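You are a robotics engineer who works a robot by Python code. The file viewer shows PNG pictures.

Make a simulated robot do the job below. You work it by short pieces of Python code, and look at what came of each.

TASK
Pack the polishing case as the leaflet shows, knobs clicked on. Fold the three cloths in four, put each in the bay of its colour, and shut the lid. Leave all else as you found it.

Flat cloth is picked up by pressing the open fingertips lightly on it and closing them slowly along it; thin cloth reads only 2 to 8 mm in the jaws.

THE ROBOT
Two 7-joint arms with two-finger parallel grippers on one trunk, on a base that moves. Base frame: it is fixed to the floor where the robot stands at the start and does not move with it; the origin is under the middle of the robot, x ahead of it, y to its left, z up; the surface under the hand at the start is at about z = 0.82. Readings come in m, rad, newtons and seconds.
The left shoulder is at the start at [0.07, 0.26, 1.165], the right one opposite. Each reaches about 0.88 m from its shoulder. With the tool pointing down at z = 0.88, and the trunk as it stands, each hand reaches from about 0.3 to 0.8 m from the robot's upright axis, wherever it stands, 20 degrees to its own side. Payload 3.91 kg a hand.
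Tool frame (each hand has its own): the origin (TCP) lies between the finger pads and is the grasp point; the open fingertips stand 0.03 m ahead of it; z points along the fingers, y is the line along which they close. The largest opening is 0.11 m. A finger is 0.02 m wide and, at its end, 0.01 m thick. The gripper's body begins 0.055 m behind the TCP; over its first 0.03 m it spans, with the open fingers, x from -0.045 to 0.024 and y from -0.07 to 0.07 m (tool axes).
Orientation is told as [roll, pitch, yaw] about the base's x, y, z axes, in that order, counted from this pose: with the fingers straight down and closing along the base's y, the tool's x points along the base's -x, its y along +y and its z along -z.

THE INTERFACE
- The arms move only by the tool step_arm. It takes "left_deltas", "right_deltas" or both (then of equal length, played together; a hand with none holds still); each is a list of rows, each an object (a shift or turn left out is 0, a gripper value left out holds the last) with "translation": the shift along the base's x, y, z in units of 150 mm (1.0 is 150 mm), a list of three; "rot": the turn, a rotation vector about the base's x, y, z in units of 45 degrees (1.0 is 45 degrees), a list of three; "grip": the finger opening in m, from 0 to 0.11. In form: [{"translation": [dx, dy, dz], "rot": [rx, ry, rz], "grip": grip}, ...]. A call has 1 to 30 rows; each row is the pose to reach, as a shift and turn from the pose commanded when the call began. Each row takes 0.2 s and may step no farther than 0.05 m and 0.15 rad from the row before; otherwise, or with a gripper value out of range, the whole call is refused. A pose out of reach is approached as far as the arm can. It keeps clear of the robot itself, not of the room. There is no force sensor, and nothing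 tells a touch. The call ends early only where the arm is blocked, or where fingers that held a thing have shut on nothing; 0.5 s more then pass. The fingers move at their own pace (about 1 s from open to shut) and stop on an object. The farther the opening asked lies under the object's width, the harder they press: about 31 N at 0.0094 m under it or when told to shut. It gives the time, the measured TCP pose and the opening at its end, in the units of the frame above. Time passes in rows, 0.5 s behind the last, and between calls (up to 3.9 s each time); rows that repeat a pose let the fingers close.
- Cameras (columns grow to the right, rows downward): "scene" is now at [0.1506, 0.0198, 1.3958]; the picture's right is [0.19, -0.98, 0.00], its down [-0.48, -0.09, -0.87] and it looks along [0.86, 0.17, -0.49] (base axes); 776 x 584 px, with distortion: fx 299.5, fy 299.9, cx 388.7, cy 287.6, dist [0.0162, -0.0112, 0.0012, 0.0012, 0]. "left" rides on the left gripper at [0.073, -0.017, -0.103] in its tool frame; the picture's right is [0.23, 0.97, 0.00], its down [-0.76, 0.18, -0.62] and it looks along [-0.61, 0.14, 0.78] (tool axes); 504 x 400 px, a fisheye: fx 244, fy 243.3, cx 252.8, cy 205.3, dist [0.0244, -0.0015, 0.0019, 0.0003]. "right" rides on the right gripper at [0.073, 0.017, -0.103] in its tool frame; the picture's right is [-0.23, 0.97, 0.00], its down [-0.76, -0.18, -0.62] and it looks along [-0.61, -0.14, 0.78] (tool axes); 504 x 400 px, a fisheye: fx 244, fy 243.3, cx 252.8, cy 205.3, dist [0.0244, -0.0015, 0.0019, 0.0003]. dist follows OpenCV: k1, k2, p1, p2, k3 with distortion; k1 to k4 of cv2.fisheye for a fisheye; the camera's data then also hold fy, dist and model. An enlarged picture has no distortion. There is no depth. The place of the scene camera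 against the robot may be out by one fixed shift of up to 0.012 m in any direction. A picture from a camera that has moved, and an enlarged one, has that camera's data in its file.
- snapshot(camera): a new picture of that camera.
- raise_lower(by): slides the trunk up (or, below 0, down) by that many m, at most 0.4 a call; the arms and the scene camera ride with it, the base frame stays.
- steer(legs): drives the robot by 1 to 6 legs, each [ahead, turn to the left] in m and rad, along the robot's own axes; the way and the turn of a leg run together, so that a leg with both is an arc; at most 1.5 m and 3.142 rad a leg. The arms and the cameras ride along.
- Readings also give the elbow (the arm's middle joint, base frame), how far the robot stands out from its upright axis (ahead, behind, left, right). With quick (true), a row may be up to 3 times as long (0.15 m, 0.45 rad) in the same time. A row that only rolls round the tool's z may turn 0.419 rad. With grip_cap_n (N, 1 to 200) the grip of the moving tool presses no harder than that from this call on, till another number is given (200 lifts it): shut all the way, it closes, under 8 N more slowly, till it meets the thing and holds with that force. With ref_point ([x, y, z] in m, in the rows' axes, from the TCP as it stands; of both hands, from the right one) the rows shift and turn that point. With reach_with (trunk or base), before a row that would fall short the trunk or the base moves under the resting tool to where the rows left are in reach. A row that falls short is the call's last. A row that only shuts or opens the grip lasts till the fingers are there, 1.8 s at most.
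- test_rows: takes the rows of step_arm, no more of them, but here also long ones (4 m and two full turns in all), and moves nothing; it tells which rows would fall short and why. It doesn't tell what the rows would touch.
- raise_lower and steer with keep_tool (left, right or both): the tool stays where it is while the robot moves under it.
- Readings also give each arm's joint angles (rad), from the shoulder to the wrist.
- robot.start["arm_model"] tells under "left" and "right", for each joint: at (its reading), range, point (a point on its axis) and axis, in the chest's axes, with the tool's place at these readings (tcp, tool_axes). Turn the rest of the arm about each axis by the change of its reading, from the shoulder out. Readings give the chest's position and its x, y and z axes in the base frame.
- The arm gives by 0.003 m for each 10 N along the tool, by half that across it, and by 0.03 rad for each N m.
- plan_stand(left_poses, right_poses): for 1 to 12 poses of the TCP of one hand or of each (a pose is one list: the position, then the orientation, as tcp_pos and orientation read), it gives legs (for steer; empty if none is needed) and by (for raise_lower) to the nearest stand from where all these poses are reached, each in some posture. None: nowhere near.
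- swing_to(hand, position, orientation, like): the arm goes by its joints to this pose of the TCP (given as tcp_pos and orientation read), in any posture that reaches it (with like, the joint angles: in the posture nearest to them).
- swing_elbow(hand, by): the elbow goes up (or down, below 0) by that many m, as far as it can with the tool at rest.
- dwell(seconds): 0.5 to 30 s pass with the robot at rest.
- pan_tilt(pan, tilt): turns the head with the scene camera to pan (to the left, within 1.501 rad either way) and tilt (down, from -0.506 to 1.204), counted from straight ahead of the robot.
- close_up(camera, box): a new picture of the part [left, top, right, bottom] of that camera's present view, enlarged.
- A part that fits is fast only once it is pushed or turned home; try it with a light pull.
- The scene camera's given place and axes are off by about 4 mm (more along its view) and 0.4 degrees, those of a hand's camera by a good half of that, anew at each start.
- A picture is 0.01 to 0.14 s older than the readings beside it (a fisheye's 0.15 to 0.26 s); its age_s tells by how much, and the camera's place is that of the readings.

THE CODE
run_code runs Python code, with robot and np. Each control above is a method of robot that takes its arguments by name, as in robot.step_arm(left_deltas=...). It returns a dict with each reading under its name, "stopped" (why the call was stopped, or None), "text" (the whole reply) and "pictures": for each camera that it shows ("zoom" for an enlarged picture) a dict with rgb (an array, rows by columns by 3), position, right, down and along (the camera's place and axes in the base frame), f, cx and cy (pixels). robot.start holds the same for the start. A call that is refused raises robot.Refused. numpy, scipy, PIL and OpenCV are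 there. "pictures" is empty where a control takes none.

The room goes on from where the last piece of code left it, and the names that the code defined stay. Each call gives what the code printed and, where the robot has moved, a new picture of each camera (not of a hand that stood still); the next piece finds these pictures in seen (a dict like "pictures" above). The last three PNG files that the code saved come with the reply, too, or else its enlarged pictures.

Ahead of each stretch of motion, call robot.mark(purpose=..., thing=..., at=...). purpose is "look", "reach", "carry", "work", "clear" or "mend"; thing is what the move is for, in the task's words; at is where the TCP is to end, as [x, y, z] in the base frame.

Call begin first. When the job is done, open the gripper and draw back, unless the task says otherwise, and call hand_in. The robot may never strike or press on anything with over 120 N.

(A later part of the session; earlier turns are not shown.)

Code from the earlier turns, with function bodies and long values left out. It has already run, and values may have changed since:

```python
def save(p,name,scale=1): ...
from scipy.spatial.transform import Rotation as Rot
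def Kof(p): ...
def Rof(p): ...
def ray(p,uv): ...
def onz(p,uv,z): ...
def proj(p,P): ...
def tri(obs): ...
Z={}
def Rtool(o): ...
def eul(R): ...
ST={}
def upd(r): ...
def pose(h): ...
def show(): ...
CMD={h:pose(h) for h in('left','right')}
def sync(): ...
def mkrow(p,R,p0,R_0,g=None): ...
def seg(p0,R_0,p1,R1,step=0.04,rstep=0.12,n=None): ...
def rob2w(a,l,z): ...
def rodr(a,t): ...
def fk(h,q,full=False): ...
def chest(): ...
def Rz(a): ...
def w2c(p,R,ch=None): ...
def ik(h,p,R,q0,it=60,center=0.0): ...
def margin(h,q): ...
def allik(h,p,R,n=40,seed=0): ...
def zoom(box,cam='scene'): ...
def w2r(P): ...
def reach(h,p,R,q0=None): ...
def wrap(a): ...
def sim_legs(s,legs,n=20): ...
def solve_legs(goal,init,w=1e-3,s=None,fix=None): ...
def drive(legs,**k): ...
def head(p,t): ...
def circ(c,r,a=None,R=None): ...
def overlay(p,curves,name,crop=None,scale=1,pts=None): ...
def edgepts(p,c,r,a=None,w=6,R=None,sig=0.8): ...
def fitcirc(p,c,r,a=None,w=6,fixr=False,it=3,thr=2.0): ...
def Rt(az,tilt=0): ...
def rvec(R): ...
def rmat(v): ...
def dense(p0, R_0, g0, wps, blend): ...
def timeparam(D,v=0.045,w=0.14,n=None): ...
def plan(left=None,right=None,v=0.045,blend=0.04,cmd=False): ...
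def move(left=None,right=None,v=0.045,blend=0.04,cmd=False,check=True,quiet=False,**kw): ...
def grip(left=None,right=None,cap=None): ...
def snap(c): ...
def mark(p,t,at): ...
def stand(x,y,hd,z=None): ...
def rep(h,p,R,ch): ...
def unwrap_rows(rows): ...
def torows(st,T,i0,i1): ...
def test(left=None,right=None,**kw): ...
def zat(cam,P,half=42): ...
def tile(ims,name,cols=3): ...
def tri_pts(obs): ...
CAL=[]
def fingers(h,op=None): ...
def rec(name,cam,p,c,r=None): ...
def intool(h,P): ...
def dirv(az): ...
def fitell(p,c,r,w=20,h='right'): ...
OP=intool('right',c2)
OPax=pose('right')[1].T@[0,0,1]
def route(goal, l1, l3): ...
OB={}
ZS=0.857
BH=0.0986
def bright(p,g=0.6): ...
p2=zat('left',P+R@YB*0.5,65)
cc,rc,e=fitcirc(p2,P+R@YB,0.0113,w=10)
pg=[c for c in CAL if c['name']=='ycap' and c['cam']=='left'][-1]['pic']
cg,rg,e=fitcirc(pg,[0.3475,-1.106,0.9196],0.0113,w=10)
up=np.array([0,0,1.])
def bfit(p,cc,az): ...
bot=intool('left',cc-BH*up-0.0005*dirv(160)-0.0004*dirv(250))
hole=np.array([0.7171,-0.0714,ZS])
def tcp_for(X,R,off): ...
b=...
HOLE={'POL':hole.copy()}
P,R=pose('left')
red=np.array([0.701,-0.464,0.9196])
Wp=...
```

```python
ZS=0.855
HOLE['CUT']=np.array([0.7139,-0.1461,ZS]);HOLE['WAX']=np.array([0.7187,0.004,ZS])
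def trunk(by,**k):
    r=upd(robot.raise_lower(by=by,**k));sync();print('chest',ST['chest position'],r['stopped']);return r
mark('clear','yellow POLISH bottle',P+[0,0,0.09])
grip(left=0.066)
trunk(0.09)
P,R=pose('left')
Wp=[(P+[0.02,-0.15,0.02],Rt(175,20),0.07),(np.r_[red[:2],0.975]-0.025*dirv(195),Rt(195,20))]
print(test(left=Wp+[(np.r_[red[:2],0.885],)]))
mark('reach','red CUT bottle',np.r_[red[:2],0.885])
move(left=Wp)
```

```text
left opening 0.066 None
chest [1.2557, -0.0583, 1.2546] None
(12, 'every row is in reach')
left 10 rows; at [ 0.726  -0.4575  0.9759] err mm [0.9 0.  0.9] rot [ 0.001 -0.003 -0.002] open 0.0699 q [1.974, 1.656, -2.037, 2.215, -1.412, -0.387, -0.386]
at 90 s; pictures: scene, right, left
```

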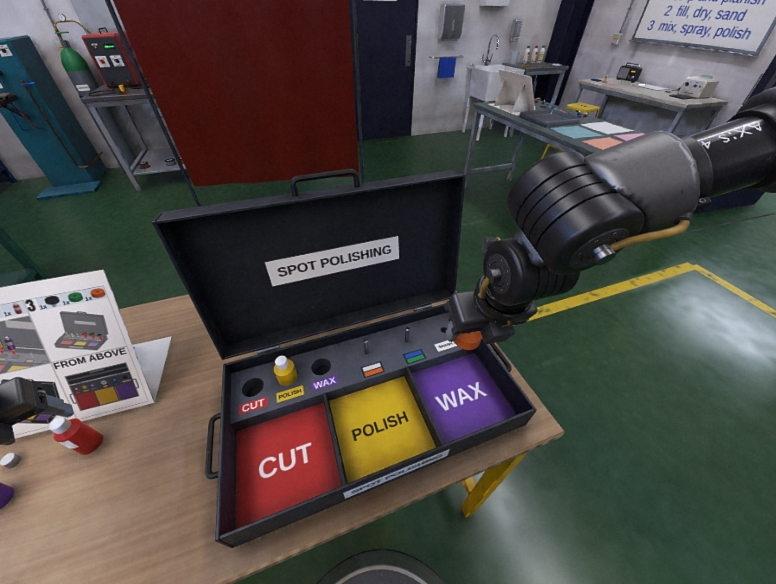

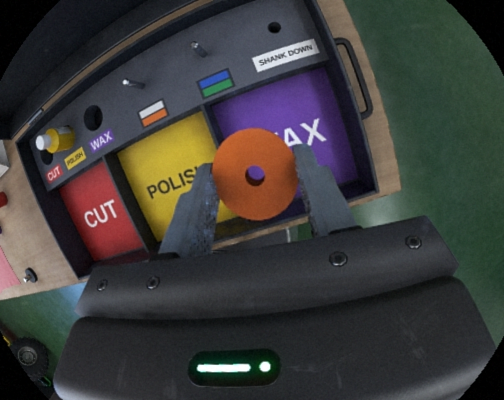

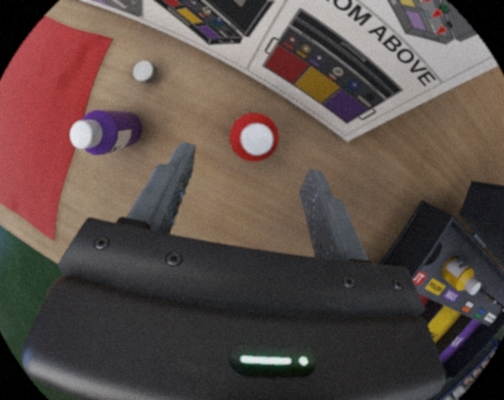

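```python
BIAS={'left':np.array([0,-0.0026,0]),'right':np.array([0,0.0012,0])}
def find(cam,uv,z,r,w=14,half=45,name=None,**k):
    pic=snap(cam);c=onz(pic,uv,z);p=zat(cam,c,half);c1,r1,e=fitcirc(p,c,r,w=w,**k)
    print(name,cam,c1,'r',round(r1,5),'res',round(e,5))
    if name: rec(name,cam,p,c1,r1)
    return c1,r1,p
def refit(cam,c,r,w=14,half=55,name=None,**k):
    p=zat(cam,c,half);c1,r1,e=fitcirc(p,c,r,w=w,**k)
    print(name,cam,c1,'r',round(r1,5),'res',round(e,5))
    if name: rec(name,cam,p,c1,r1)
    return c1,r1,p
cr,rr,p=find('left',[257,139],0.9196,0.0114,name='redcap')
cw,rw,pw=find('left',[86,134],0.9196,0.0114,name='waxcap')
ck,rk,pk=find('left',[143,70],0.837,0.0115,w=8,name='knobB')
R=Rt(195,20);tg=np.r_[(cr-R@BIAS['left'])[:2],0.886]
move(left=[(tg+[0.004,0.001,0.05],R),(tg,R,None,0.025)])
c2,r2,p2=refit('left',cr,0.0114,w=20,half=65,name='redcap')
print(intool('left',c2))
assert abs(intool('left',c2)[1]+0.0026)<0.005
grip(left=0.0)
c3_,r3,p3=refit('left',c2,0.0113,w=14,half=65)
CB=intool('left',c3_);CBax=pose('left')[1].T@up;print(CB)
tile([overlay(p,[circ(cr,rr)],None),overlay(pw,[circ(cw,rw)],None),bfit(p3,c3_,195)],'o.png')
```

```text
redcap left [ 0.7008 -0.4633  0.9196] r 0.01181 res 0.00012
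waxcap left [ 0.7515 -0.587   0.9196] r 0.01326 res 0.00045
knobB left [ 0.6859 -0.5994  0.837 ] r 0.01143 res 8e-05
left 5 rows; at [ 0.7002 -0.4617  0.8863] err mm [ 0.1 -0.9  0.3] rot [ 0. -0.  0.] open 0.0699 q [1.742, 1.545, -2.22, 2.007, -0.941, -0.494, -0.567]
redcap left [ 0.7004 -0.4638  0.9196] r 0.01132 res 7e-05
[ 0.0117 -0.0021 -0.0312]
left opening 0.0411 None
None left [ 0.7001 -0.464   0.9196] r 0.01129 res 6e-05
[ 0.012  -0.0027 -0.0313]
shoulder -0.0009983512063745023 -9.754708760344812e-05 0.021073116413992895 bottom -0.0016287933500592133 -0.001760594059452552
at 93 s; pictures: scene, left, o.png
```

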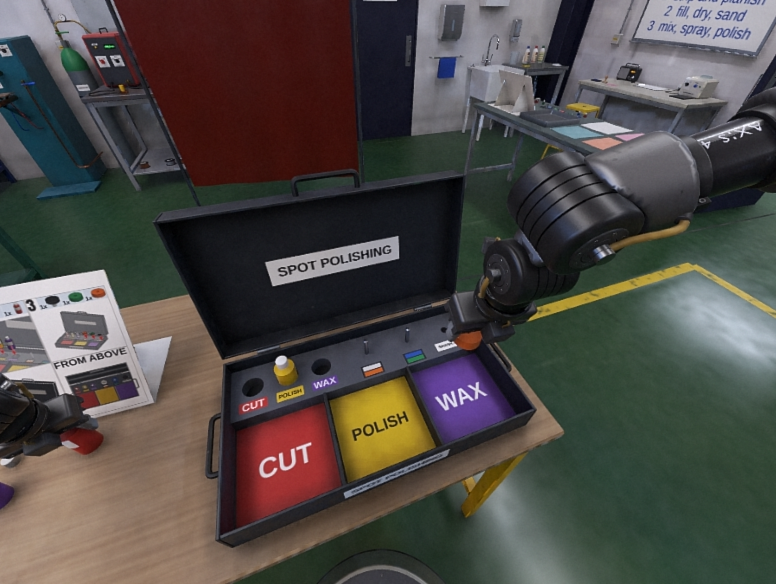

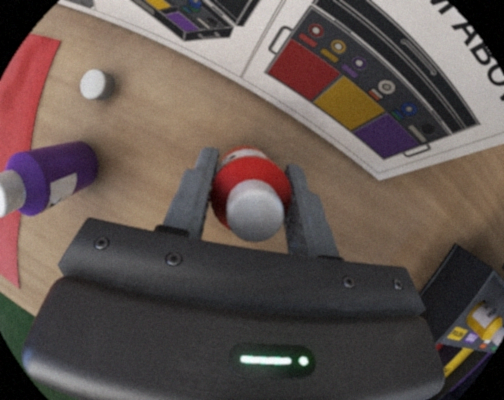

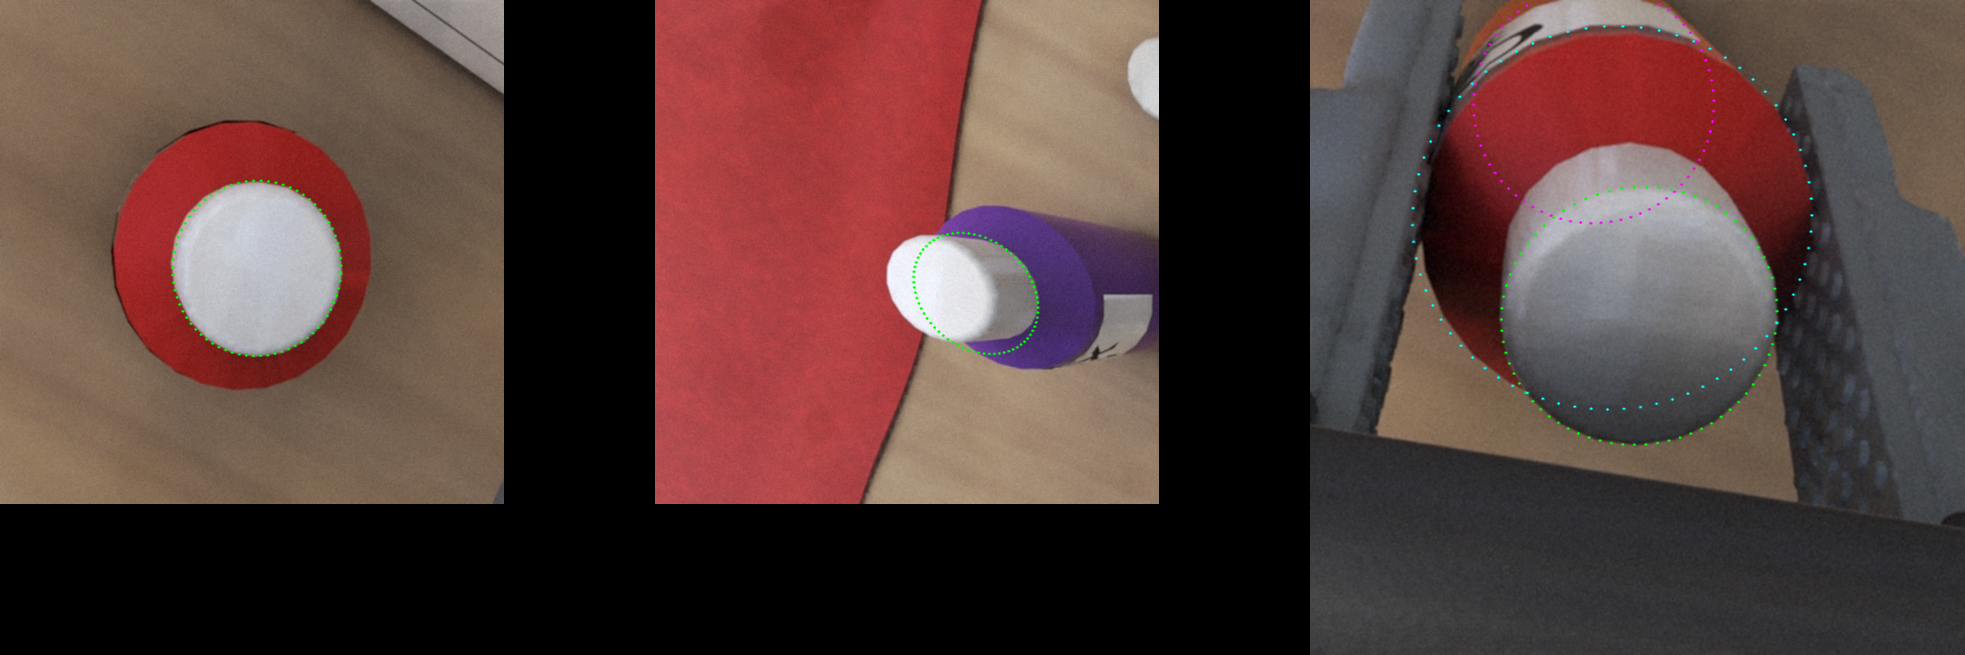

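```python
def carry_bottle(key,az,name):
    global bot
    P,R=pose('left');Rb=Rt(az,20);bot=CB-BH*CBax;hole=HOLE[key]
    mark('carry',name,tcp_for(hole+[0,0,-0.028],Rb,bot))
    hv=tcp_for(hole-0.03*dirv(az)+[0,0,0.035],Rb,bot)
    return P,Rb,hv
def insert_bottle(key,az):
    P,R=pose('left');hole=HOLE[key]
    a=np.radians(np.linspace(az-110,az+110,50))
    c1,r1,p=refit('left',hole,0.0223,a=a,thr=0.8,half=55,name=key)
    assert np.linalg.norm(c1-hole)<0.003
    hole=c1
    cc,rc,p2=refit('left',P+R@CB,0.0113,w=10,half=80);print('slip mm',(intool('left',cc)-CB)*1000)
    assert np.linalg.norm(intool('left',cc)-CB)<0.0015
    bot=CB-BH*CBax
    tile([overlay(bright(p),[circ(c1,r1)],None),bfit(p2,cc,az)],'o.png')
    move(left=[(tcp_for(hole+[0,0,0.022],R,bot),R),(tcp_for(hole+[0,0,0.005],R,bot),R,None,0.012),(tcp_for(hole+[0,0,-0.007],R,bot),R,None,0.008)],v=0.025,blend=0.008)
    P,R=pose('left');b=P+R@bot;print('bottom - hole',(b-hole)*1000)
    assert abs(P[2]-CMD['left'][0][2])<0.002
    move(left=[(P+[0,0,ZS-0.028-b[2]],R)],v=0.012)
    P,R=pose('left');b=P+R@bot;print('bottom - hole',(b-hole)*1000)
P,Rb,hv=carry_bottle('CUT',154,'red CUT bottle')
move(left=[(np.r_[P[:2]+[0.01,0.01],0.985],),(np.r_[hv[:2]+[0.01,-0.02],0.985],Rb),(hv,Rb)])
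insert_bottle('CUT',154)
```

```text
left 10 rows; at [ 0.7425 -0.1571  0.9552] err mm [ 0.2 -0.1  0.1] rot [ 0.     0.004 -0.003] open 0.0411 q [1.758, 0.792, -2.065, 2.358, -1.169, -0.504, -0.152]
CUT left [ 0.7145 -0.1462  0.855 ] r 0.02249 res 8e-05
None left [ 0.7418 -0.1593  0.9887] r 0.0113 res 8e-05
slip mm [-0.6775  0.2997 -0.2502]
shoulder -0.0004262274351990867 -0.00037224206556887005 0.020643681403170307 bottom -0.00011763981469437376 -0.00010216579657040276
left 6 rows; at [ 0.715  -0.1433  0.9136] err mm [-1.3  0.6  0.5] rot [0.001 0.005 0.001] open 0.0411 q [1.634, 0.778, -2.049, 2.189, -1.073, -0.553, -0.321]
bottom - hole [-1.5874  0.6981 -6.4873]
left 2 rows; at [ 0.7147 -0.1434  0.8922] err mm [-0.3 -0.1  0.1] rot [-0.003 -0.001 -0.   ] open 0.0411 q [1.576, 0.775, -2.051, 2.15, -1.035, -0.588, -0.368]
bottom - hole [ -1.825    0.4319 -27.8836]
at 98 s; pictures: scene, left, o.png
```

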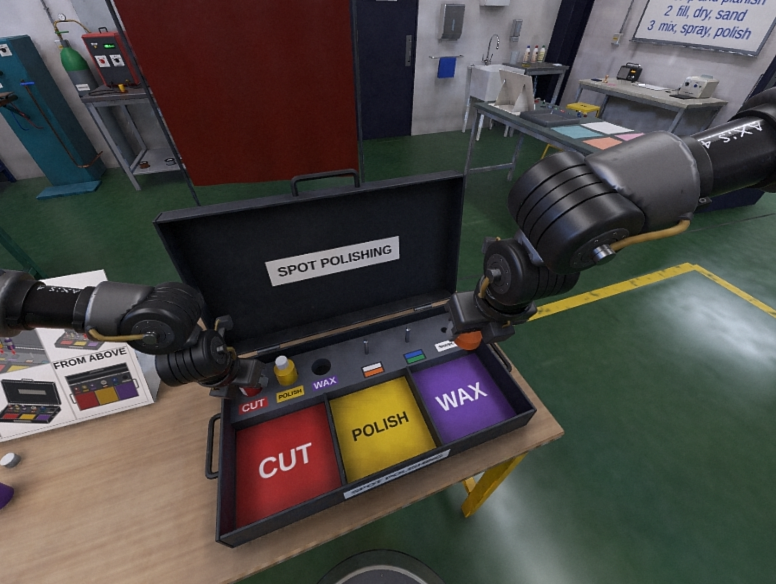

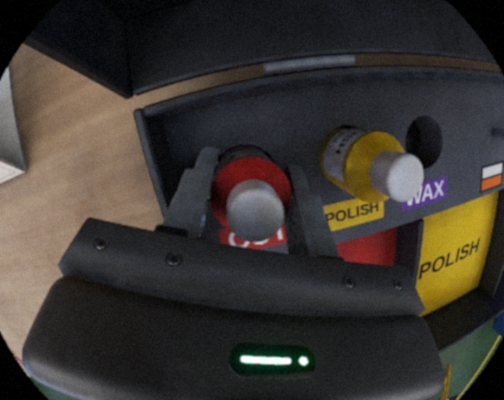

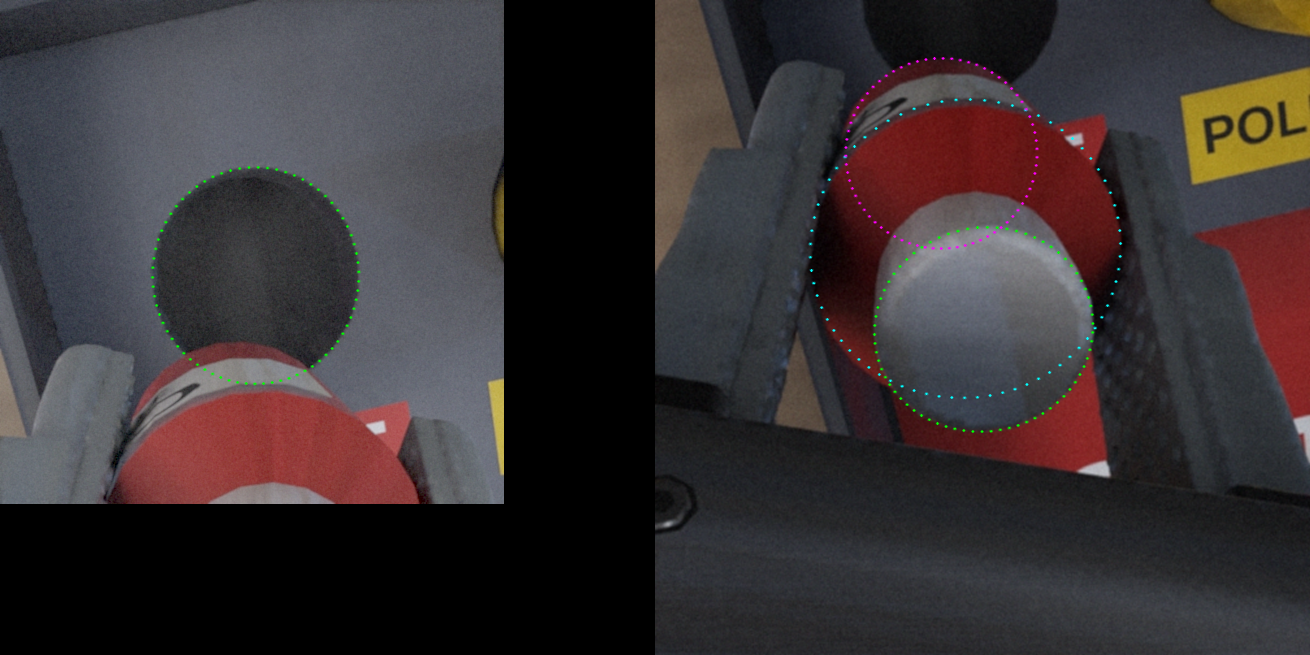

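```python
P,R=pose('left')
wax=np.array([0.756,-0.596,0.9196]);Rw_=Rt(208,20)
Wp=[(P+[0.003,0,0.075],),(np.array([0.74,-0.33,0.985]),Rt(185,20),0.07),(np.r_[wax[:2],0.975]-0.025*dirv(208),Rw_)]
print(test(left=Wp+[(np.r_[wax[:2],0.885],)]))
mark('clear','red CUT bottle',P+[0,0,0.075])
grip(left=0.054)
mark('reach','purple WAX bottle',np.r_[wax[:2],0.886])
move(left=Wp,blend=0.03)
```

```text
(15, 'every row is in reach')
left opening 0.0541 None
left 13 rows; at [ 0.7775 -0.5838  0.9752] err mm [-0.6  0.5  0.2] rot [ 0.004  0.002 -0.   ] open 0.0683 q [1.424, 1.958, -1.602, 2.089, -1.196, -0.325, -0.602]
at 102 s; pictures: scene, left
```

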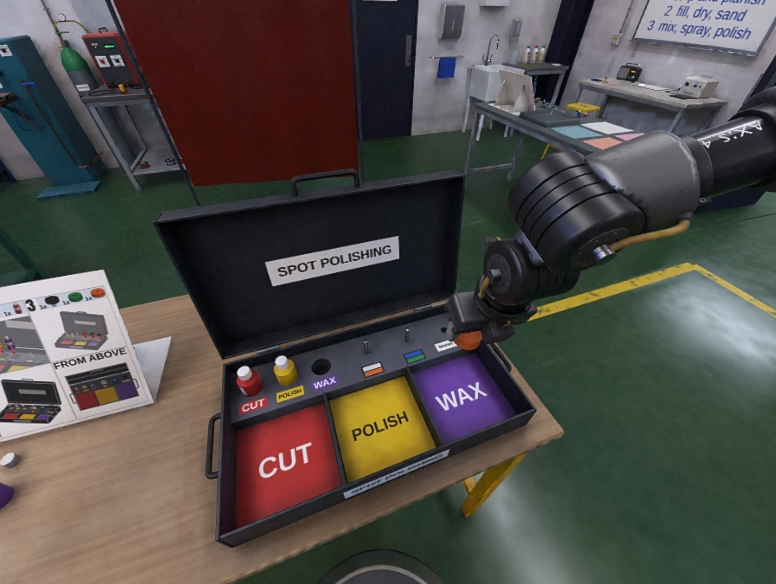

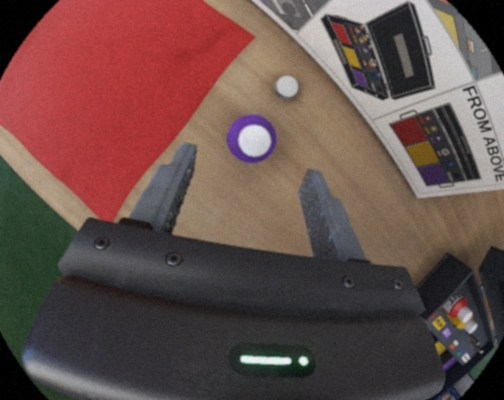

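```python
cr,rr,p=find('left',[254,140],0.9196,0.0114,name='waxcap')
ck2,rk,pk2=find('left',[287,86],0.837,0.0115,w=8,name='knobB');print(tri_pts([(pk,ck),(pk2,ck2)]))
R=Rt(208,20);tg=np.r_[(cr-R@BIAS['left'])[:2],0.886]
move(left=[(tg+[0.004,0.002,0.05],R),(tg,R,None,0.025)])
c2,r2,p2=refit('left',cr,0.0114,w=20,half=65,name='waxcap')
print(intool('left',c2))
assert abs(intool('left',c2)[1]+0.0026)<0.005
grip(left=0.0)
c3_,r3,p3=refit('left',c2,0.0113,w=14,half=75)
CB=intool('left',c3_);CBax=pose('left')[1].T@up;print(CB)
assert 0.038<ST['left_opening']<0.044
P,Rb,hv=carry_bottle('WAX',150,'purple WAX bottle')
move(left=[(np.r_[P[:2]+[0.005,0.01],0.985],),(np.array([0.80,-0.17,1.0]),Rt(165,20)),(np.r_[hv[:2]+[0.02,-0.012],0.995],Rb),(hv,Rb)],blend=0.04)
```

```text
waxcap left [ 0.7556 -0.596   0.9196] r 0.01174 res 0.00013
knobB left [ 0.6872 -0.5986  0.837 ] r 0.01158 res 7e-05
(array([ 0.6866, -0.5989,  0.8373]), [0.000752591676135482, 0.000752591676135434])
left 4 rows; at [ 0.7555 -0.594   0.8854] err mm [ 1.1 -0.3 -0.6] rot [-0.004  0.003  0.001] open 0.0683 q [1.393, 1.829, -1.927, 1.902, -0.822, -0.394, -0.723]
waxcap left [ 0.7551 -0.5969  0.9196] r 0.01137 res 5e-05
[ 0.0134 -0.0025 -0.0315]
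left opening 0.0411 None
None left [ 0.7547 -0.5976  0.9196] r 0.01131 res 6e-05
[ 0.0133 -0.003  -0.0309]
Traceback (most recent call last):
  File "code44", line 13, in <module>
    move(left=[(np.r_[P[:2]+[0.005,0.01],0.985],),(np.array([0.80,-0.17,1.0]),Rt(165,20)),(np.r_[hv[:2]+[0.02,-0.012],0.995],Rb),(hv,Rb)],blend=0.04)
    ~~~~^^^^^^^^^^^^^^^^^^^^^^^^^^^^^^^^^^^^^^^^^^^^^^^^^^^^^^^^^^^^^^^^^^^^^^^^^^^^^^^^^^^^^^^^^^^^^^^^^^^^^^^^^^^^^^^^^^^^^^^^^^^^^^^^^^^^^^^^^^^^^
  File "code20", line 62, in move
    if 'every row is in reach' not in t: raise RuntimeError('not moved: '+t)
                                         ^^^^^^^^^^^^^^^^^^^^^^^^^^^^^^^^^^^
RuntimeError: not moved: left hand would fall short: row 8, 9, 10, 11, 12, 13, 14, 15, 16, 17 (row 8: joint 2, 4 at its end (1 is at the shoulder); short by 0.029 m and 0.052 rad; another posture of the arm reaches the last pose; with reach_with the robot looks for a place from which the rows are in reach)
at 105 s; pictures: scene, left, 204_zoom.png, 208_zoom.png, 211_zoom.png
```

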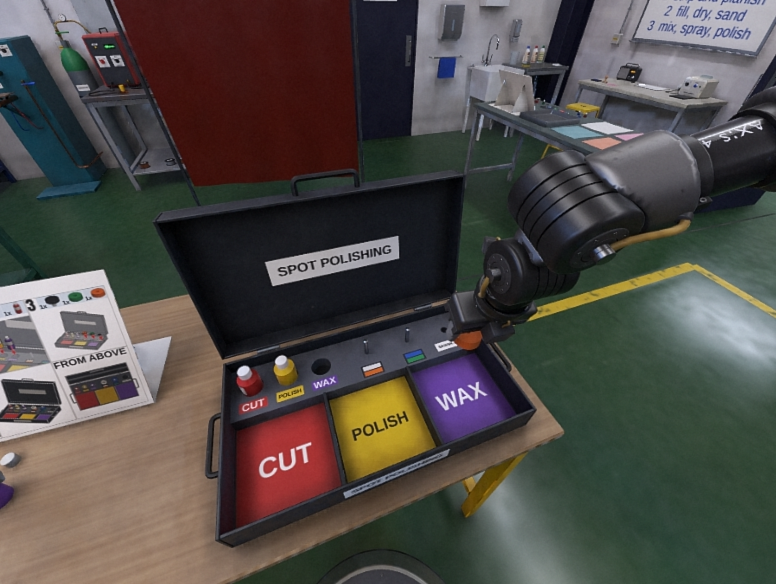

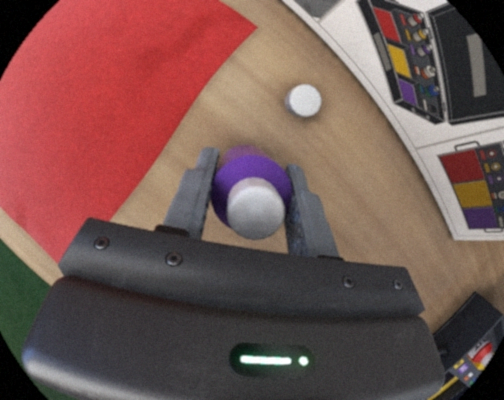

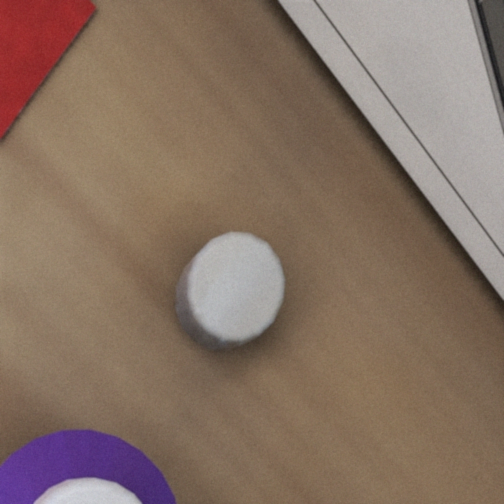

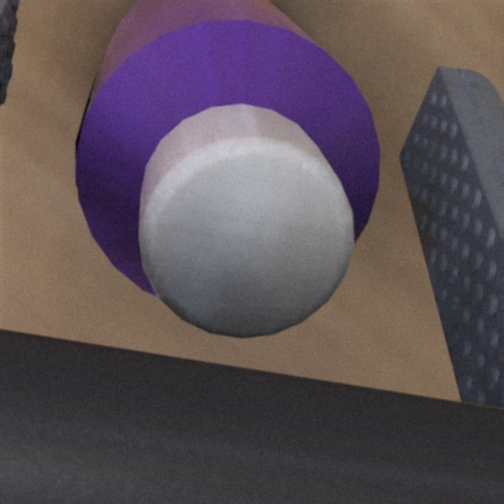

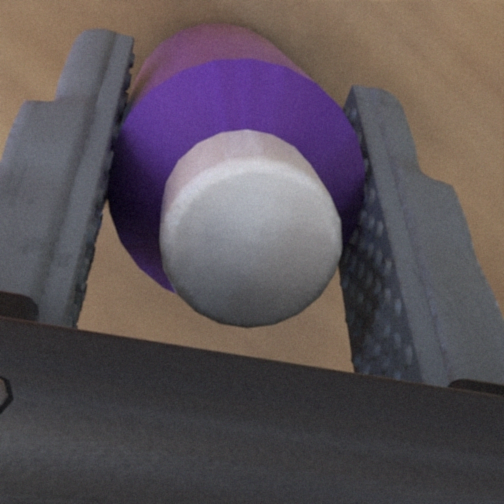

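```python
Wp=[(np.r_[P[:2]+[-0.002,0.01],0.975],),(np.array([0.735,-0.30,1.01]),Rt(180,20)),(np.r_[hv[:2]+[0.0,-0.012],1.015],Rb),(hv,Rb)]
print(test(left=Wp,blend=0.03))
move(left=Wp,blend=0.03)
insert_bottle('WAX',150)
```

```text
(17, 'left hand would fall short: row 14, 15, 16, 17 (row 14: joint 1, 2 at its end (1 is at the shoulder); short by 0.03 m and 0.052 rad; another posture of the arm reaches the last pose; with reach_with the robot looks for a place from which the rows are in reach)')
Traceback (most recent call last):
  File "code45", line 3, in <module>
    move(left=Wp,blend=0.03)
    ~~~~^^^^^^^^^^^^^^^^^^^^
  File "code20", line 62, in move
    if 'every row is in reach' not in t: raise RuntimeError('not moved: '+t)
                                         ^^^^^^^^^^^^^^^^^^^^^^^^^^^^^^^^^^^
RuntimeError: not moved: left hand would fall short: row 14, 15, 16, 17 (row 14: joint 1, 2 at its end (1 is at the shoulder); short by 0.03 m and 0.052 rad; another posture of the arm reaches the last pose; with reach_with the robot looks for a place from which the rows are in reach)
at 105 s; pictures: scene
```

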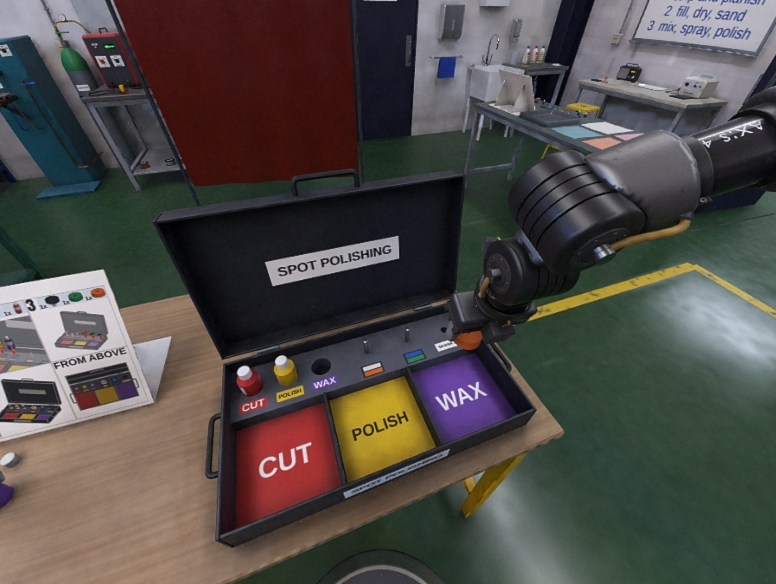

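```python
for z1 in(0.915,0.94):
  for y2 in(-0.42,-0.36):
    Wp=[(np.r_[P[:2]+[-0.002,0.01],z1],),(np.array([0.735,y2,z1+0.01]),Rt(190,20)),(np.array([0.735,-0.22,1.01]),Rt(170,20)),(np.r_[hv[:2]+[0.0,-0.012],1.015],Rb),(hv,Rb)]
    print(z1,y2,test(left=Wp,blend=0.03))
```

```text
0.915 -0.42 (16, 'every row is in reach')
0.915 -0.36 (16, 'every row is in reach')
0.94 -0.42 (16, 'every row is in reach')
0.94 -0.36 (17, 'every row is in reach')
at 105 s; pictures: scene
```

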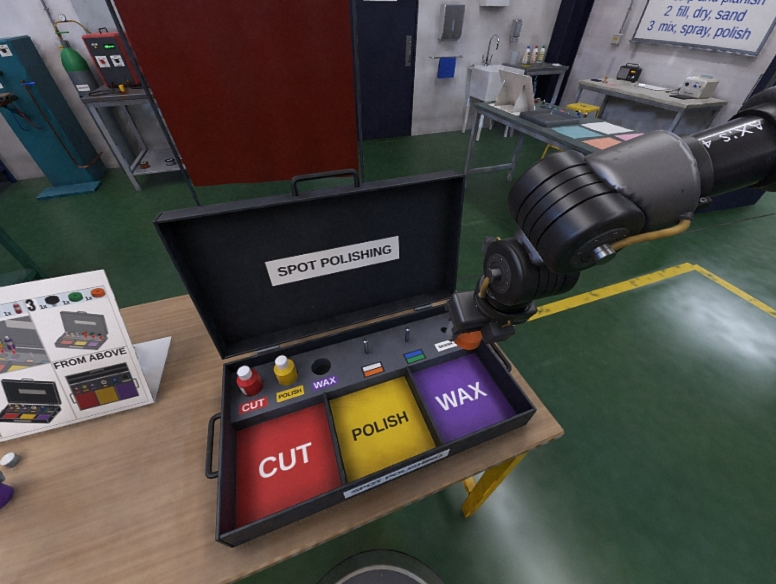

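```python
Wp=[(np.r_[P[:2]+[-0.002,0.01],0.92],),(np.array([0.735,-0.39,0.93]),Rt(190,20)),(np.array([0.74,-0.235,1.01]),Rt(170,20)),(np.r_[hv[:2]+[0.0,-0.012],1.015],Rb),(hv,Rb)]
move(left=Wp,blend=0.03)
insert_bottle('WAX',150)
```

```text
left 16 rows; at [ 0.7479 -0.0086  0.9546] err mm [ 0.5  0.7 -0.4] rot [ 0.001 -0.004  0.001] open 0.0411 q [1.759, 0.36, -2.04, 2.108, -1.131, -0.393, -0.009]
WAX left [0.7192 0.0033 0.855 ] r 0.02244 res 7e-05
None left [ 0.7458 -0.0102  0.9882] r 0.01128 res 8e-05
slip mm [-0.899   0.5912 -0.3223]
shoulder -0.0015479263490712648 -0.0007360624692048459 0.020781415599642052 bottom -0.0007756978486165138 -0.0011374323391465772
left 6 rows; at [0.7193 0.0047 0.913 ] err mm [-2.3 -0.2 -0. ] rot [-0.001  0.008  0.002] open 0.0411 q [1.658, 0.351, -2.056, 1.939, -1.059, -0.429, -0.171]
bottom - hole [-2.7734 -0.2726 -7.0017]
left 2 rows; at [0.7194 0.005  0.8921] err mm [0.1 0.3 0.1] rot [0. 0. 0.] open 0.0411 q [1.613, 0.347, -2.068, 1.906, -1.03, -0.463, -0.204]
bottom - hole [ -2.6734   0.0274 -27.9017]
at 111 s; pictures: scene, left, o.png
```

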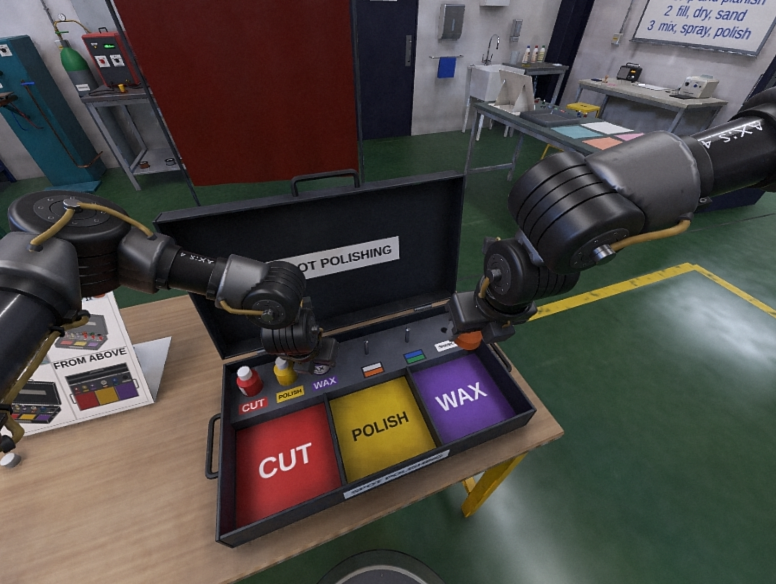

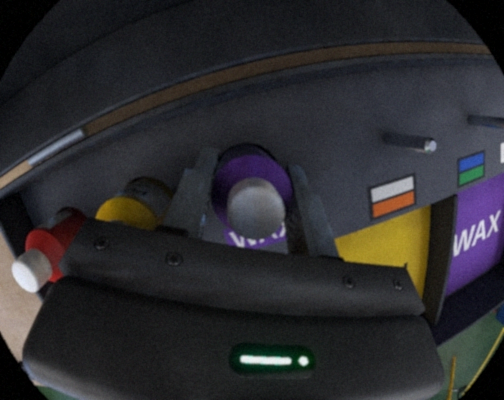

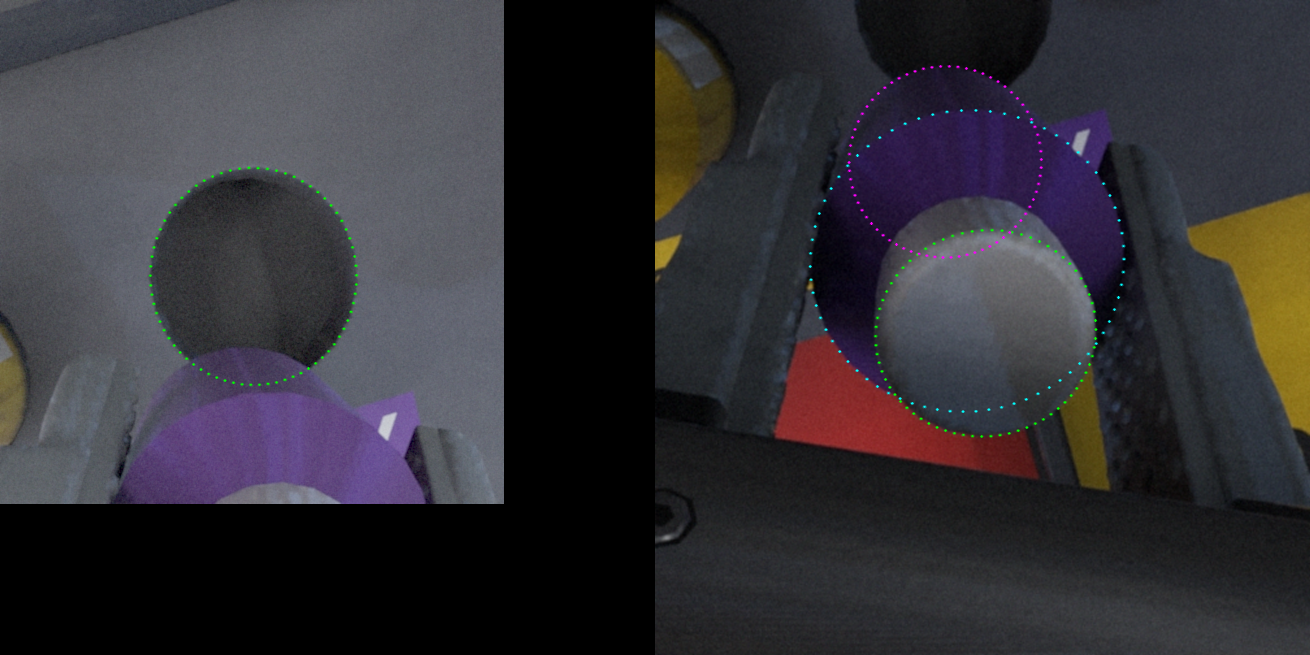

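```python
PIN={1:np.array([0.7215,0.113,0.90]),2:np.array([0.725,0.219,0.90])}
zl1=zat('left',PIN[1]-[0,0,0.015],42);zl2=zat('left',PIN[2]-[0,0,0.015],34);zr1=zat('right',PIN[1]-[0,0,0.015],34);zr2=zat('right',PIN[2]-[0,0,0.015],34);zs1=zat('scene',(PIN[1]+PIN[2])/2-[0,0,0.015],36)
ph=onz(snap('right'),[274,27],ZS);zph=zat('right',ph,30);cph,rph,e=fitcirc(zph,ph,0.007,w=10,thr=0.8);print(cph,rph)
tile([overlay(bright(z_),[circ(PIN[1],0.005),circ(PIN[2],0.005),circ(np.r_[PIN[1][:2],ZS],0.005),circ(np.r_[PIN[2][:2],ZS],0.005)][:0],None) for z_ in(zl1,zr1,zr2,zs1,zph)],'o.png',3)
```

```text
[0.7263 0.3277 0.855 ] 0.009285712222944081
at 111 s; pictures: none, as the robot has not moved
```

View /workdir/runs/start0/o.png

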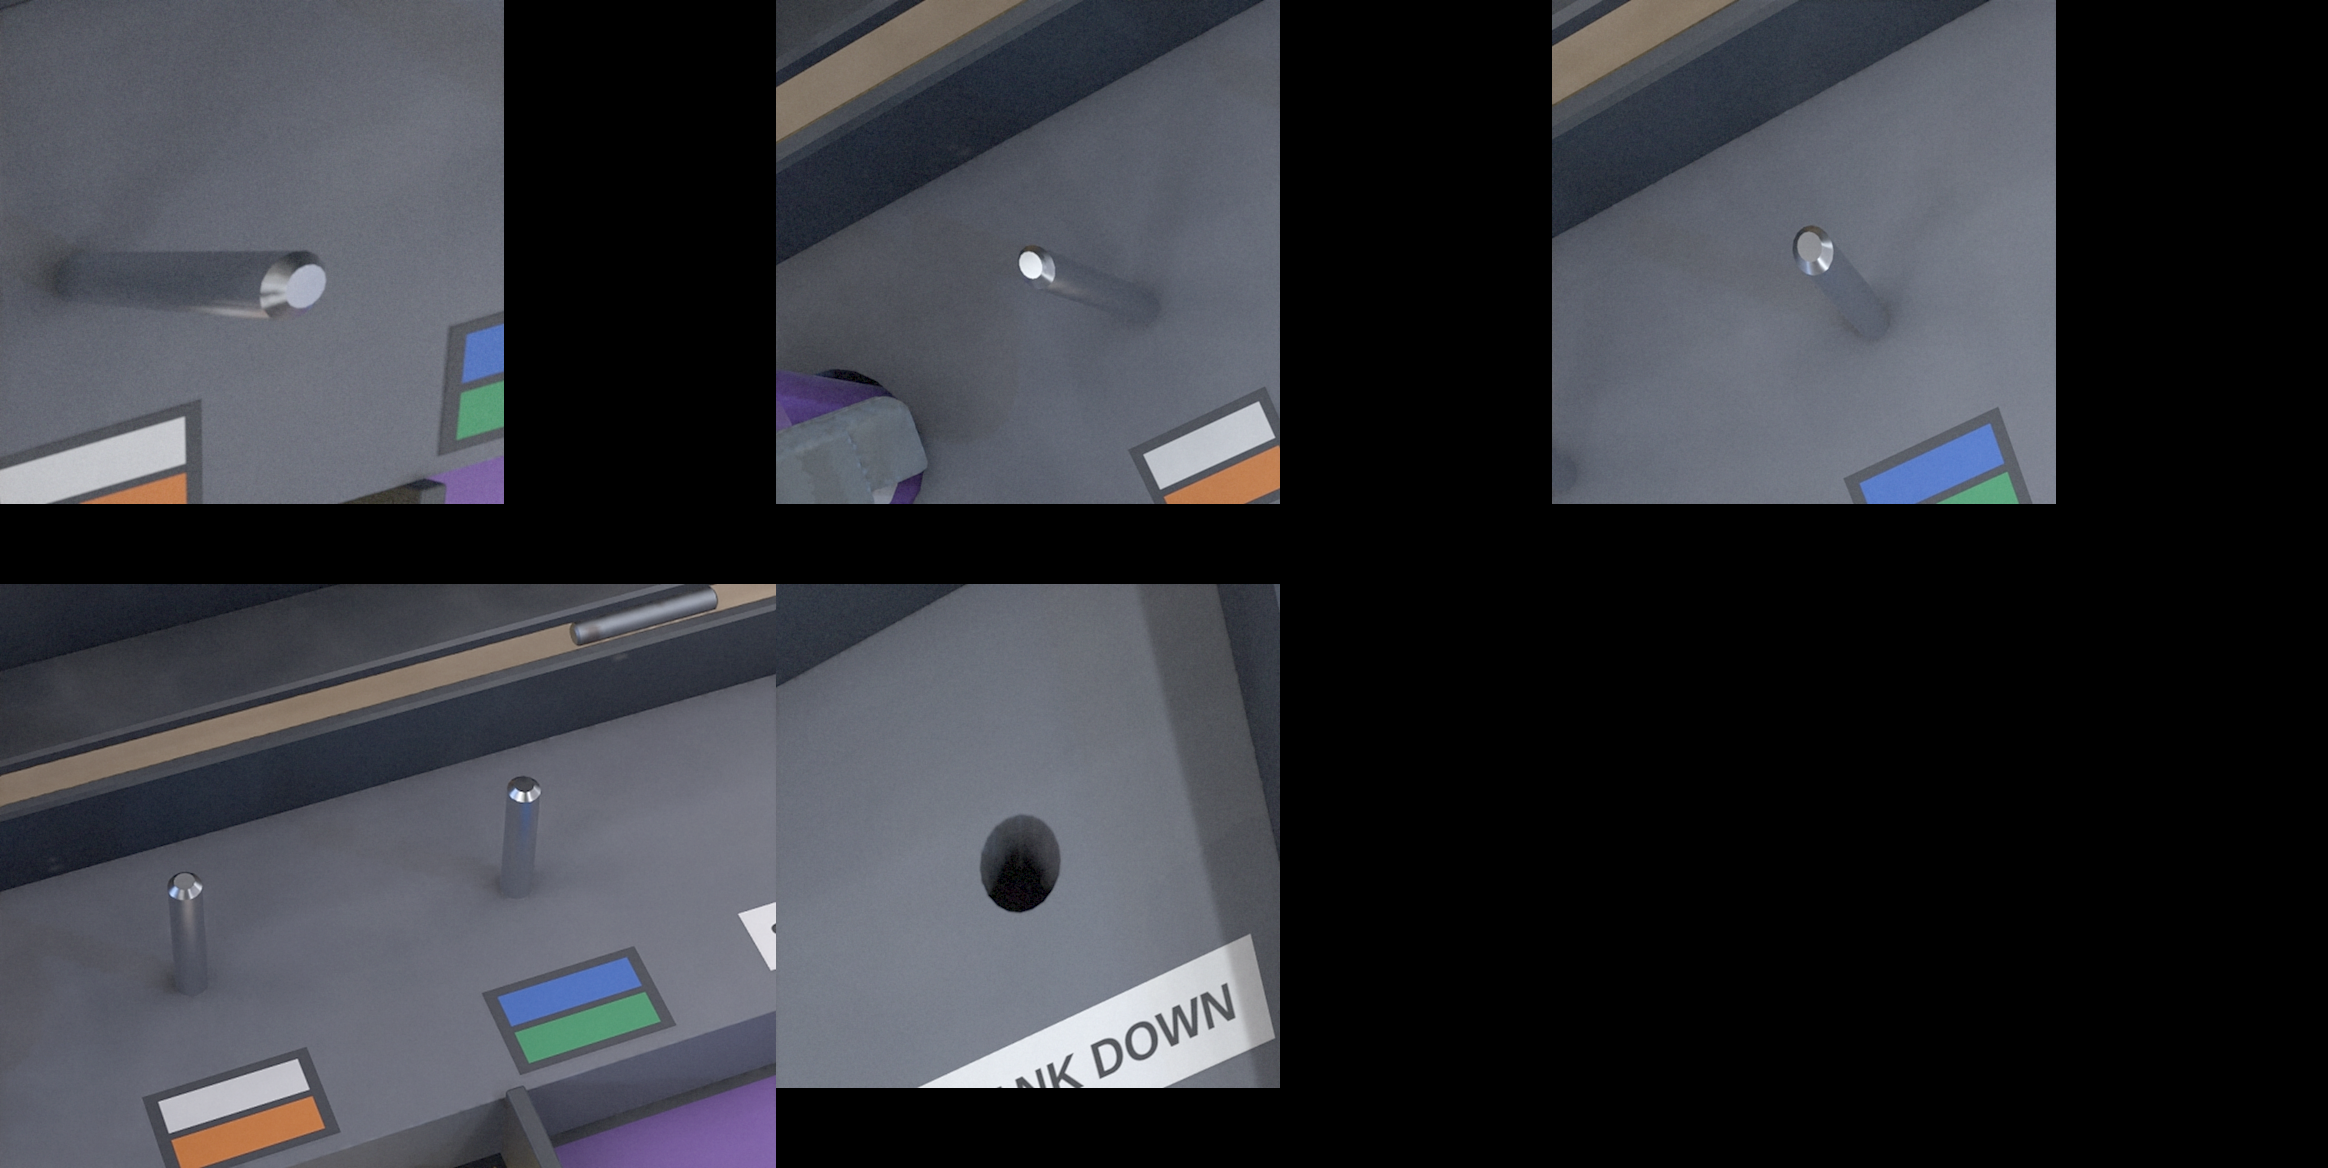

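```python
def unb(p,h):
    q=dict(p);q['position']=np.array(p['position'])-pose(h)[1]@BIAS[h];return q
X,e=tri([(unb(zl1,'left'),[306,286]),(unb(zr1,'right'),[254,264])]);print('pin1 top',X,e)
ZP=X[2]
print('pin2',onz(unb(zr2,'right'),[260,246],ZP))
c1,r1,e=fitcirc(zr1,onz(zr1,[254,264],ZP),0.003,w=5);print(c1,r1)
pinR=c1
P,R=pose('left')
plate=np.array([0.939,-0.537,0.85])
Rp=Rt(225,0)
Lw=[(P+[0.003,0,0.08],),(np.array([0.745,-0.22,0.985]),Rt(175,15),0.05),(np.array([0.80,-0.42,0.945]),Rt(205,8)),(np.r_[plate[:2]-0.01*dirv(225)[:2],0.93],Rp,0.04)]
print(test(left=Lw+[(np.r_[plate[:2],0.865],)],blend=0.04))
Rr=Rt(178,20)
hv=tcp_for(pinR-0.04*dirv(178)+[0,0,0.018+0.025],Rr,OP)
Rw=[(hv+[0.06,0.05,0.06],),(hv,Rr)]
print(hv,test(right=Rw))
```

```text
pin1 top [0.7207 0.1146 0.9042] [0.001401216459344391, 0.0014012164593445668]
pin2 [0.7228 0.2216 0.9042]
[0.7198 0.1163 0.9042] 0.0030392957716953934
(18, 'every row is in reach')
[0.7672 0.1134 0.9635] (6, 'every row is in reach')
at 111 s; pictures: scene
```

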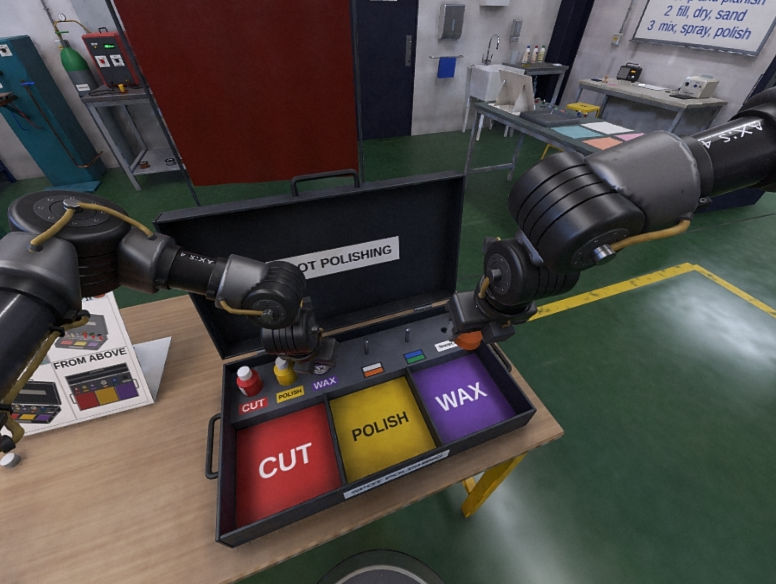

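```python
def Rrob(): return Rz(ST['robot x, y, heading'][2])
hdg=np.degrees(ST['robot x, y, heading'][2])
def Rx(a): return Rot.from_euler('x',a,degrees=True).as_matrix()
def HO(tl,tr,al=0):
    # plate axis along robot y, left hand pointing right (dipping by al), right hand opposite
    RL=Rrob()@Rx(-(90-al))@Rt(0,tl); RR=Rrob()@Rx(90+al)@Rt(0,tr); return RL,RR
print(HO(20,20)[0].T@Rrob())
for ah,zz in((0.45,1.05),(0.5,1.1),(0.42,1.12),(0.55,1.05)):
  for tl,tr,al in((20,20,0),(0,20,0),(20,20,15)):
    RL,RR=HO(tl,tr,al);c=rob2w(ah,0,zz);ch=chest()
    print(ah,zz,tl,tr,al,'L',*rep('left',c+Rrob()@[0,0.03,0],RL,ch)[:4],'R',*rep('right',c+Rrob()@[0,-0.02,0],RR,ch)[:4])
print(rep('left',[0.945,-0.53,0.867],Rt(225,20),ch),rep('left',[0.945,-0.53,0.867],Rt(200,20),ch),rep('right',[0.735,0.335,0.89],Rt(225,20),ch))
```

```text
[[ 0.9397  0.342   0.    ]
 [ 0.     -0.      1.    ]
 [ 0.342  -0.9397 -0.    ]]
0.45 1.05 20 20 0 L [ 0.67  0.74 -1.14  2.18 -0.1  -0.11 -0.65] 0.33 elbow [ 0.82 -0.42  1.03] R [ 0.67  0.71 -1.14  2.17 -0.11 -0.12 -0.66] 0.34 elbow [1.19 0.49 1.03]
0.45 1.05 0 20 0 L [ 1.03  0.77 -1.51  1.98 -0.05  0.35 -0.51] 0.53 elbow [ 0.77 -0.4   1.11] R [ 0.67  0.71 -1.14  2.17 -0.11 -0.12 -0.66] 0.34 elbow [1.19 0.49 1.03]
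0.45 1.05 20 20 15 L [ 0.97  0.78 -1.35  2.26 -0.22 -0.33 -0.5 ] 0.26 elbow [ 0.78 -0.41  1.1 ] R [ 0.34  0.55 -0.79  2.07 -0.23  0.12 -0.77] 0.44 elbow [1.23 0.42 0.95]
0.5 1.1 20 20 0 L [ 1.    0.76 -1.37  2.11  0.   -0.09 -0.45] 0.4 elbow [ 0.77 -0.4   1.1 ] R [ 1.01  0.73 -1.37  2.1  -0.   -0.1  -0.45] 0.42 elbow [1.14 0.52 1.1 ]
0.5 1.1 0 20 0 L [ 1.2   0.74 -1.54  1.89 -0.02  0.41 -0.36] 0.62 elbow [ 0.75 -0.38  1.15] R [ 1.01  0.73 -1.37  2.1  -0.   -0.1  -0.45] 0.42 elbow [1.14 0.52 1.1 ]
0.5 1.1 20 20 15 L [ 1.24  0.77 -1.46  2.16 -0.22 -0.23 -0.32] 0.35 elbow [ 0.74 -0.39  1.16] R [ 0.76  0.66 -1.2   2.02  0.11  0.09 -0.53] 0.49 elbow [1.16 0.49 1.03]
0.42 1.12 20 20 0 L [ 1.12  0.82 -1.63  2.39  0.21 -0.3  -0.52] 0.13 elbow [ 0.76 -0.42  1.13] R [ 1.12  0.79 -1.62  2.38  0.2  -0.32 -0.52] 0.14 elbow [1.14 0.54 1.13]
0.42 1.12 0 20 0 L [ 1.19  0.82 -1.55  2.19 -0.01  0.2  -0.37] 0.32 elbow [ 0.76 -0.41  1.15] R [ 1.12  0.79 -1.62  2.38  0.2  -0.32 -0.52] 0.14 elbow [1.14 0.54 1.13]
0.42 1.12 20 20 15 L [ 1.41  0.8  -1.73  2.44 -0.05 -0.47 -0.28] 0.08 elbow [ 0.74 -0.4   1.21] R [ 0.49  0.64 -0.93  2.3  -0.09 -0.1  -0.64] 0.22 elbow [1.21 0.46 0.98]
0.55 1.05 20 20 0 L [ 1.08  0.7  -1.58  1.86  0.17  0.09 -0.45] 0.65 elbow [ 0.76 -0.37  1.11] R [ 1.09  0.67 -1.58  1.85  0.17  0.08 -0.45] 0.66 elbow [1.11 0.51 1.11]
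0.55 1.05 0 20 0 L [ 1.2   0.64 -1.64  1.62  0.07  0.58 -0.37] 0.89 elbow [ 0.74 -0.35  1.14] R [ 1.09  0.67 -1.58  1.85  0.17  0.08 -0.45] 0.66 elbow [1.11 0.51 1.11]
0.55 1.05 20 20 15 L [ 1.25  0.71 -1.61  1.93 -0.08 -0.07 -0.4 ] 0.58 elbow [ 0.74 -0.37  1.16] R [ 0.94  0.61 -1.53  1.75  0.38  0.27 -0.43] 0.77 elbow [1.12 0.49 1.06]
(array([ 1.43,  2.07, -2.31,  2.4 , -0.69, -0.87, -0.41]), 0.11, 'elbow', array([ 1.11, -0.65,  1.26]), 'wrist', array([ 0.99, -0.48,  1.05])) (array([ 1.53,  2.28, -2.32,  2.36, -0.58, -0.68, -1.14]), 0.16, 'elbow', array([ 1.19, -0.64,  1.24]), 'wrist', array([ 1.01, -0.51,  1.05])) (array([ 1.51,  0.43, -1.91,  1.31, -0.86,  0.13, -1.82]), 0.6, 'elbow', array([1.01, 0.46, 1.22]), 'wrist', array([0.78, 0.38, 1.07]))
at 111 s; pictures: none, as the robot has not moved
```

```python
mark('clear','purple WAX bottle',P+[0,0,0.08])
grip(left=0.054)
mark('carry','orange pad',tcp_for(pinR-[0,0,0.03],Rr,OP))
move(left=Lw,right=Rw,blend=0.04)
c1,r1,p=refit('right',pinR,0.003,w=6,half=30,name='pin1')
print(tri_pts([(zr1,pinR),(p,c1)]))
P,R=pose('right');c=P+R@OP
p2=zat('right',c,62);c2,r2,e=fitcirc(p2,c,0.0058,w=12);print(intool('right',c2),OP,r2,R@OPax)
tile([overlay(bright(p),[circ(c1,r1)],None),overlay(p2,[circ(c2,r2),circ(c2-0.018*R@OPax,r2),circ(c2,0.027)],None)],'o.png')
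```

```text
left opening 0.0541 None
left 17 rows; at [ 0.9459 -0.5311  0.9307] err mm [-0.2 -1.2  0.7] rot [ 0.003  0.01  -0.005] open 0.0411 q [1.368, 2.136, -1.815, 2.365, -1.185, -0.216, -0.232]
right 17 rows; at [0.7671 0.1126 0.9638] err mm [-0.1 -0.8  0.3] rot [ 0.002 -0.    -0.006] open 0.0468 q [1.803, -0.066, -2.061, 1.726, -0.99, -0.192, -0.141]
pin1 right [0.7192 0.117  0.9042] r 0.00301 res 2e-05
(array([0.7196, 0.1167, 0.9046]), [0.00043285179696193286, 0.00043285179696196733])
[0.0002 0.001  0.0174] [0.0015 0.0012 0.0179] 0.005917757612511524 [ 0.0028 -0.0058  1.    ]
at 116 s; pictures: scene, right, left, o.png
```

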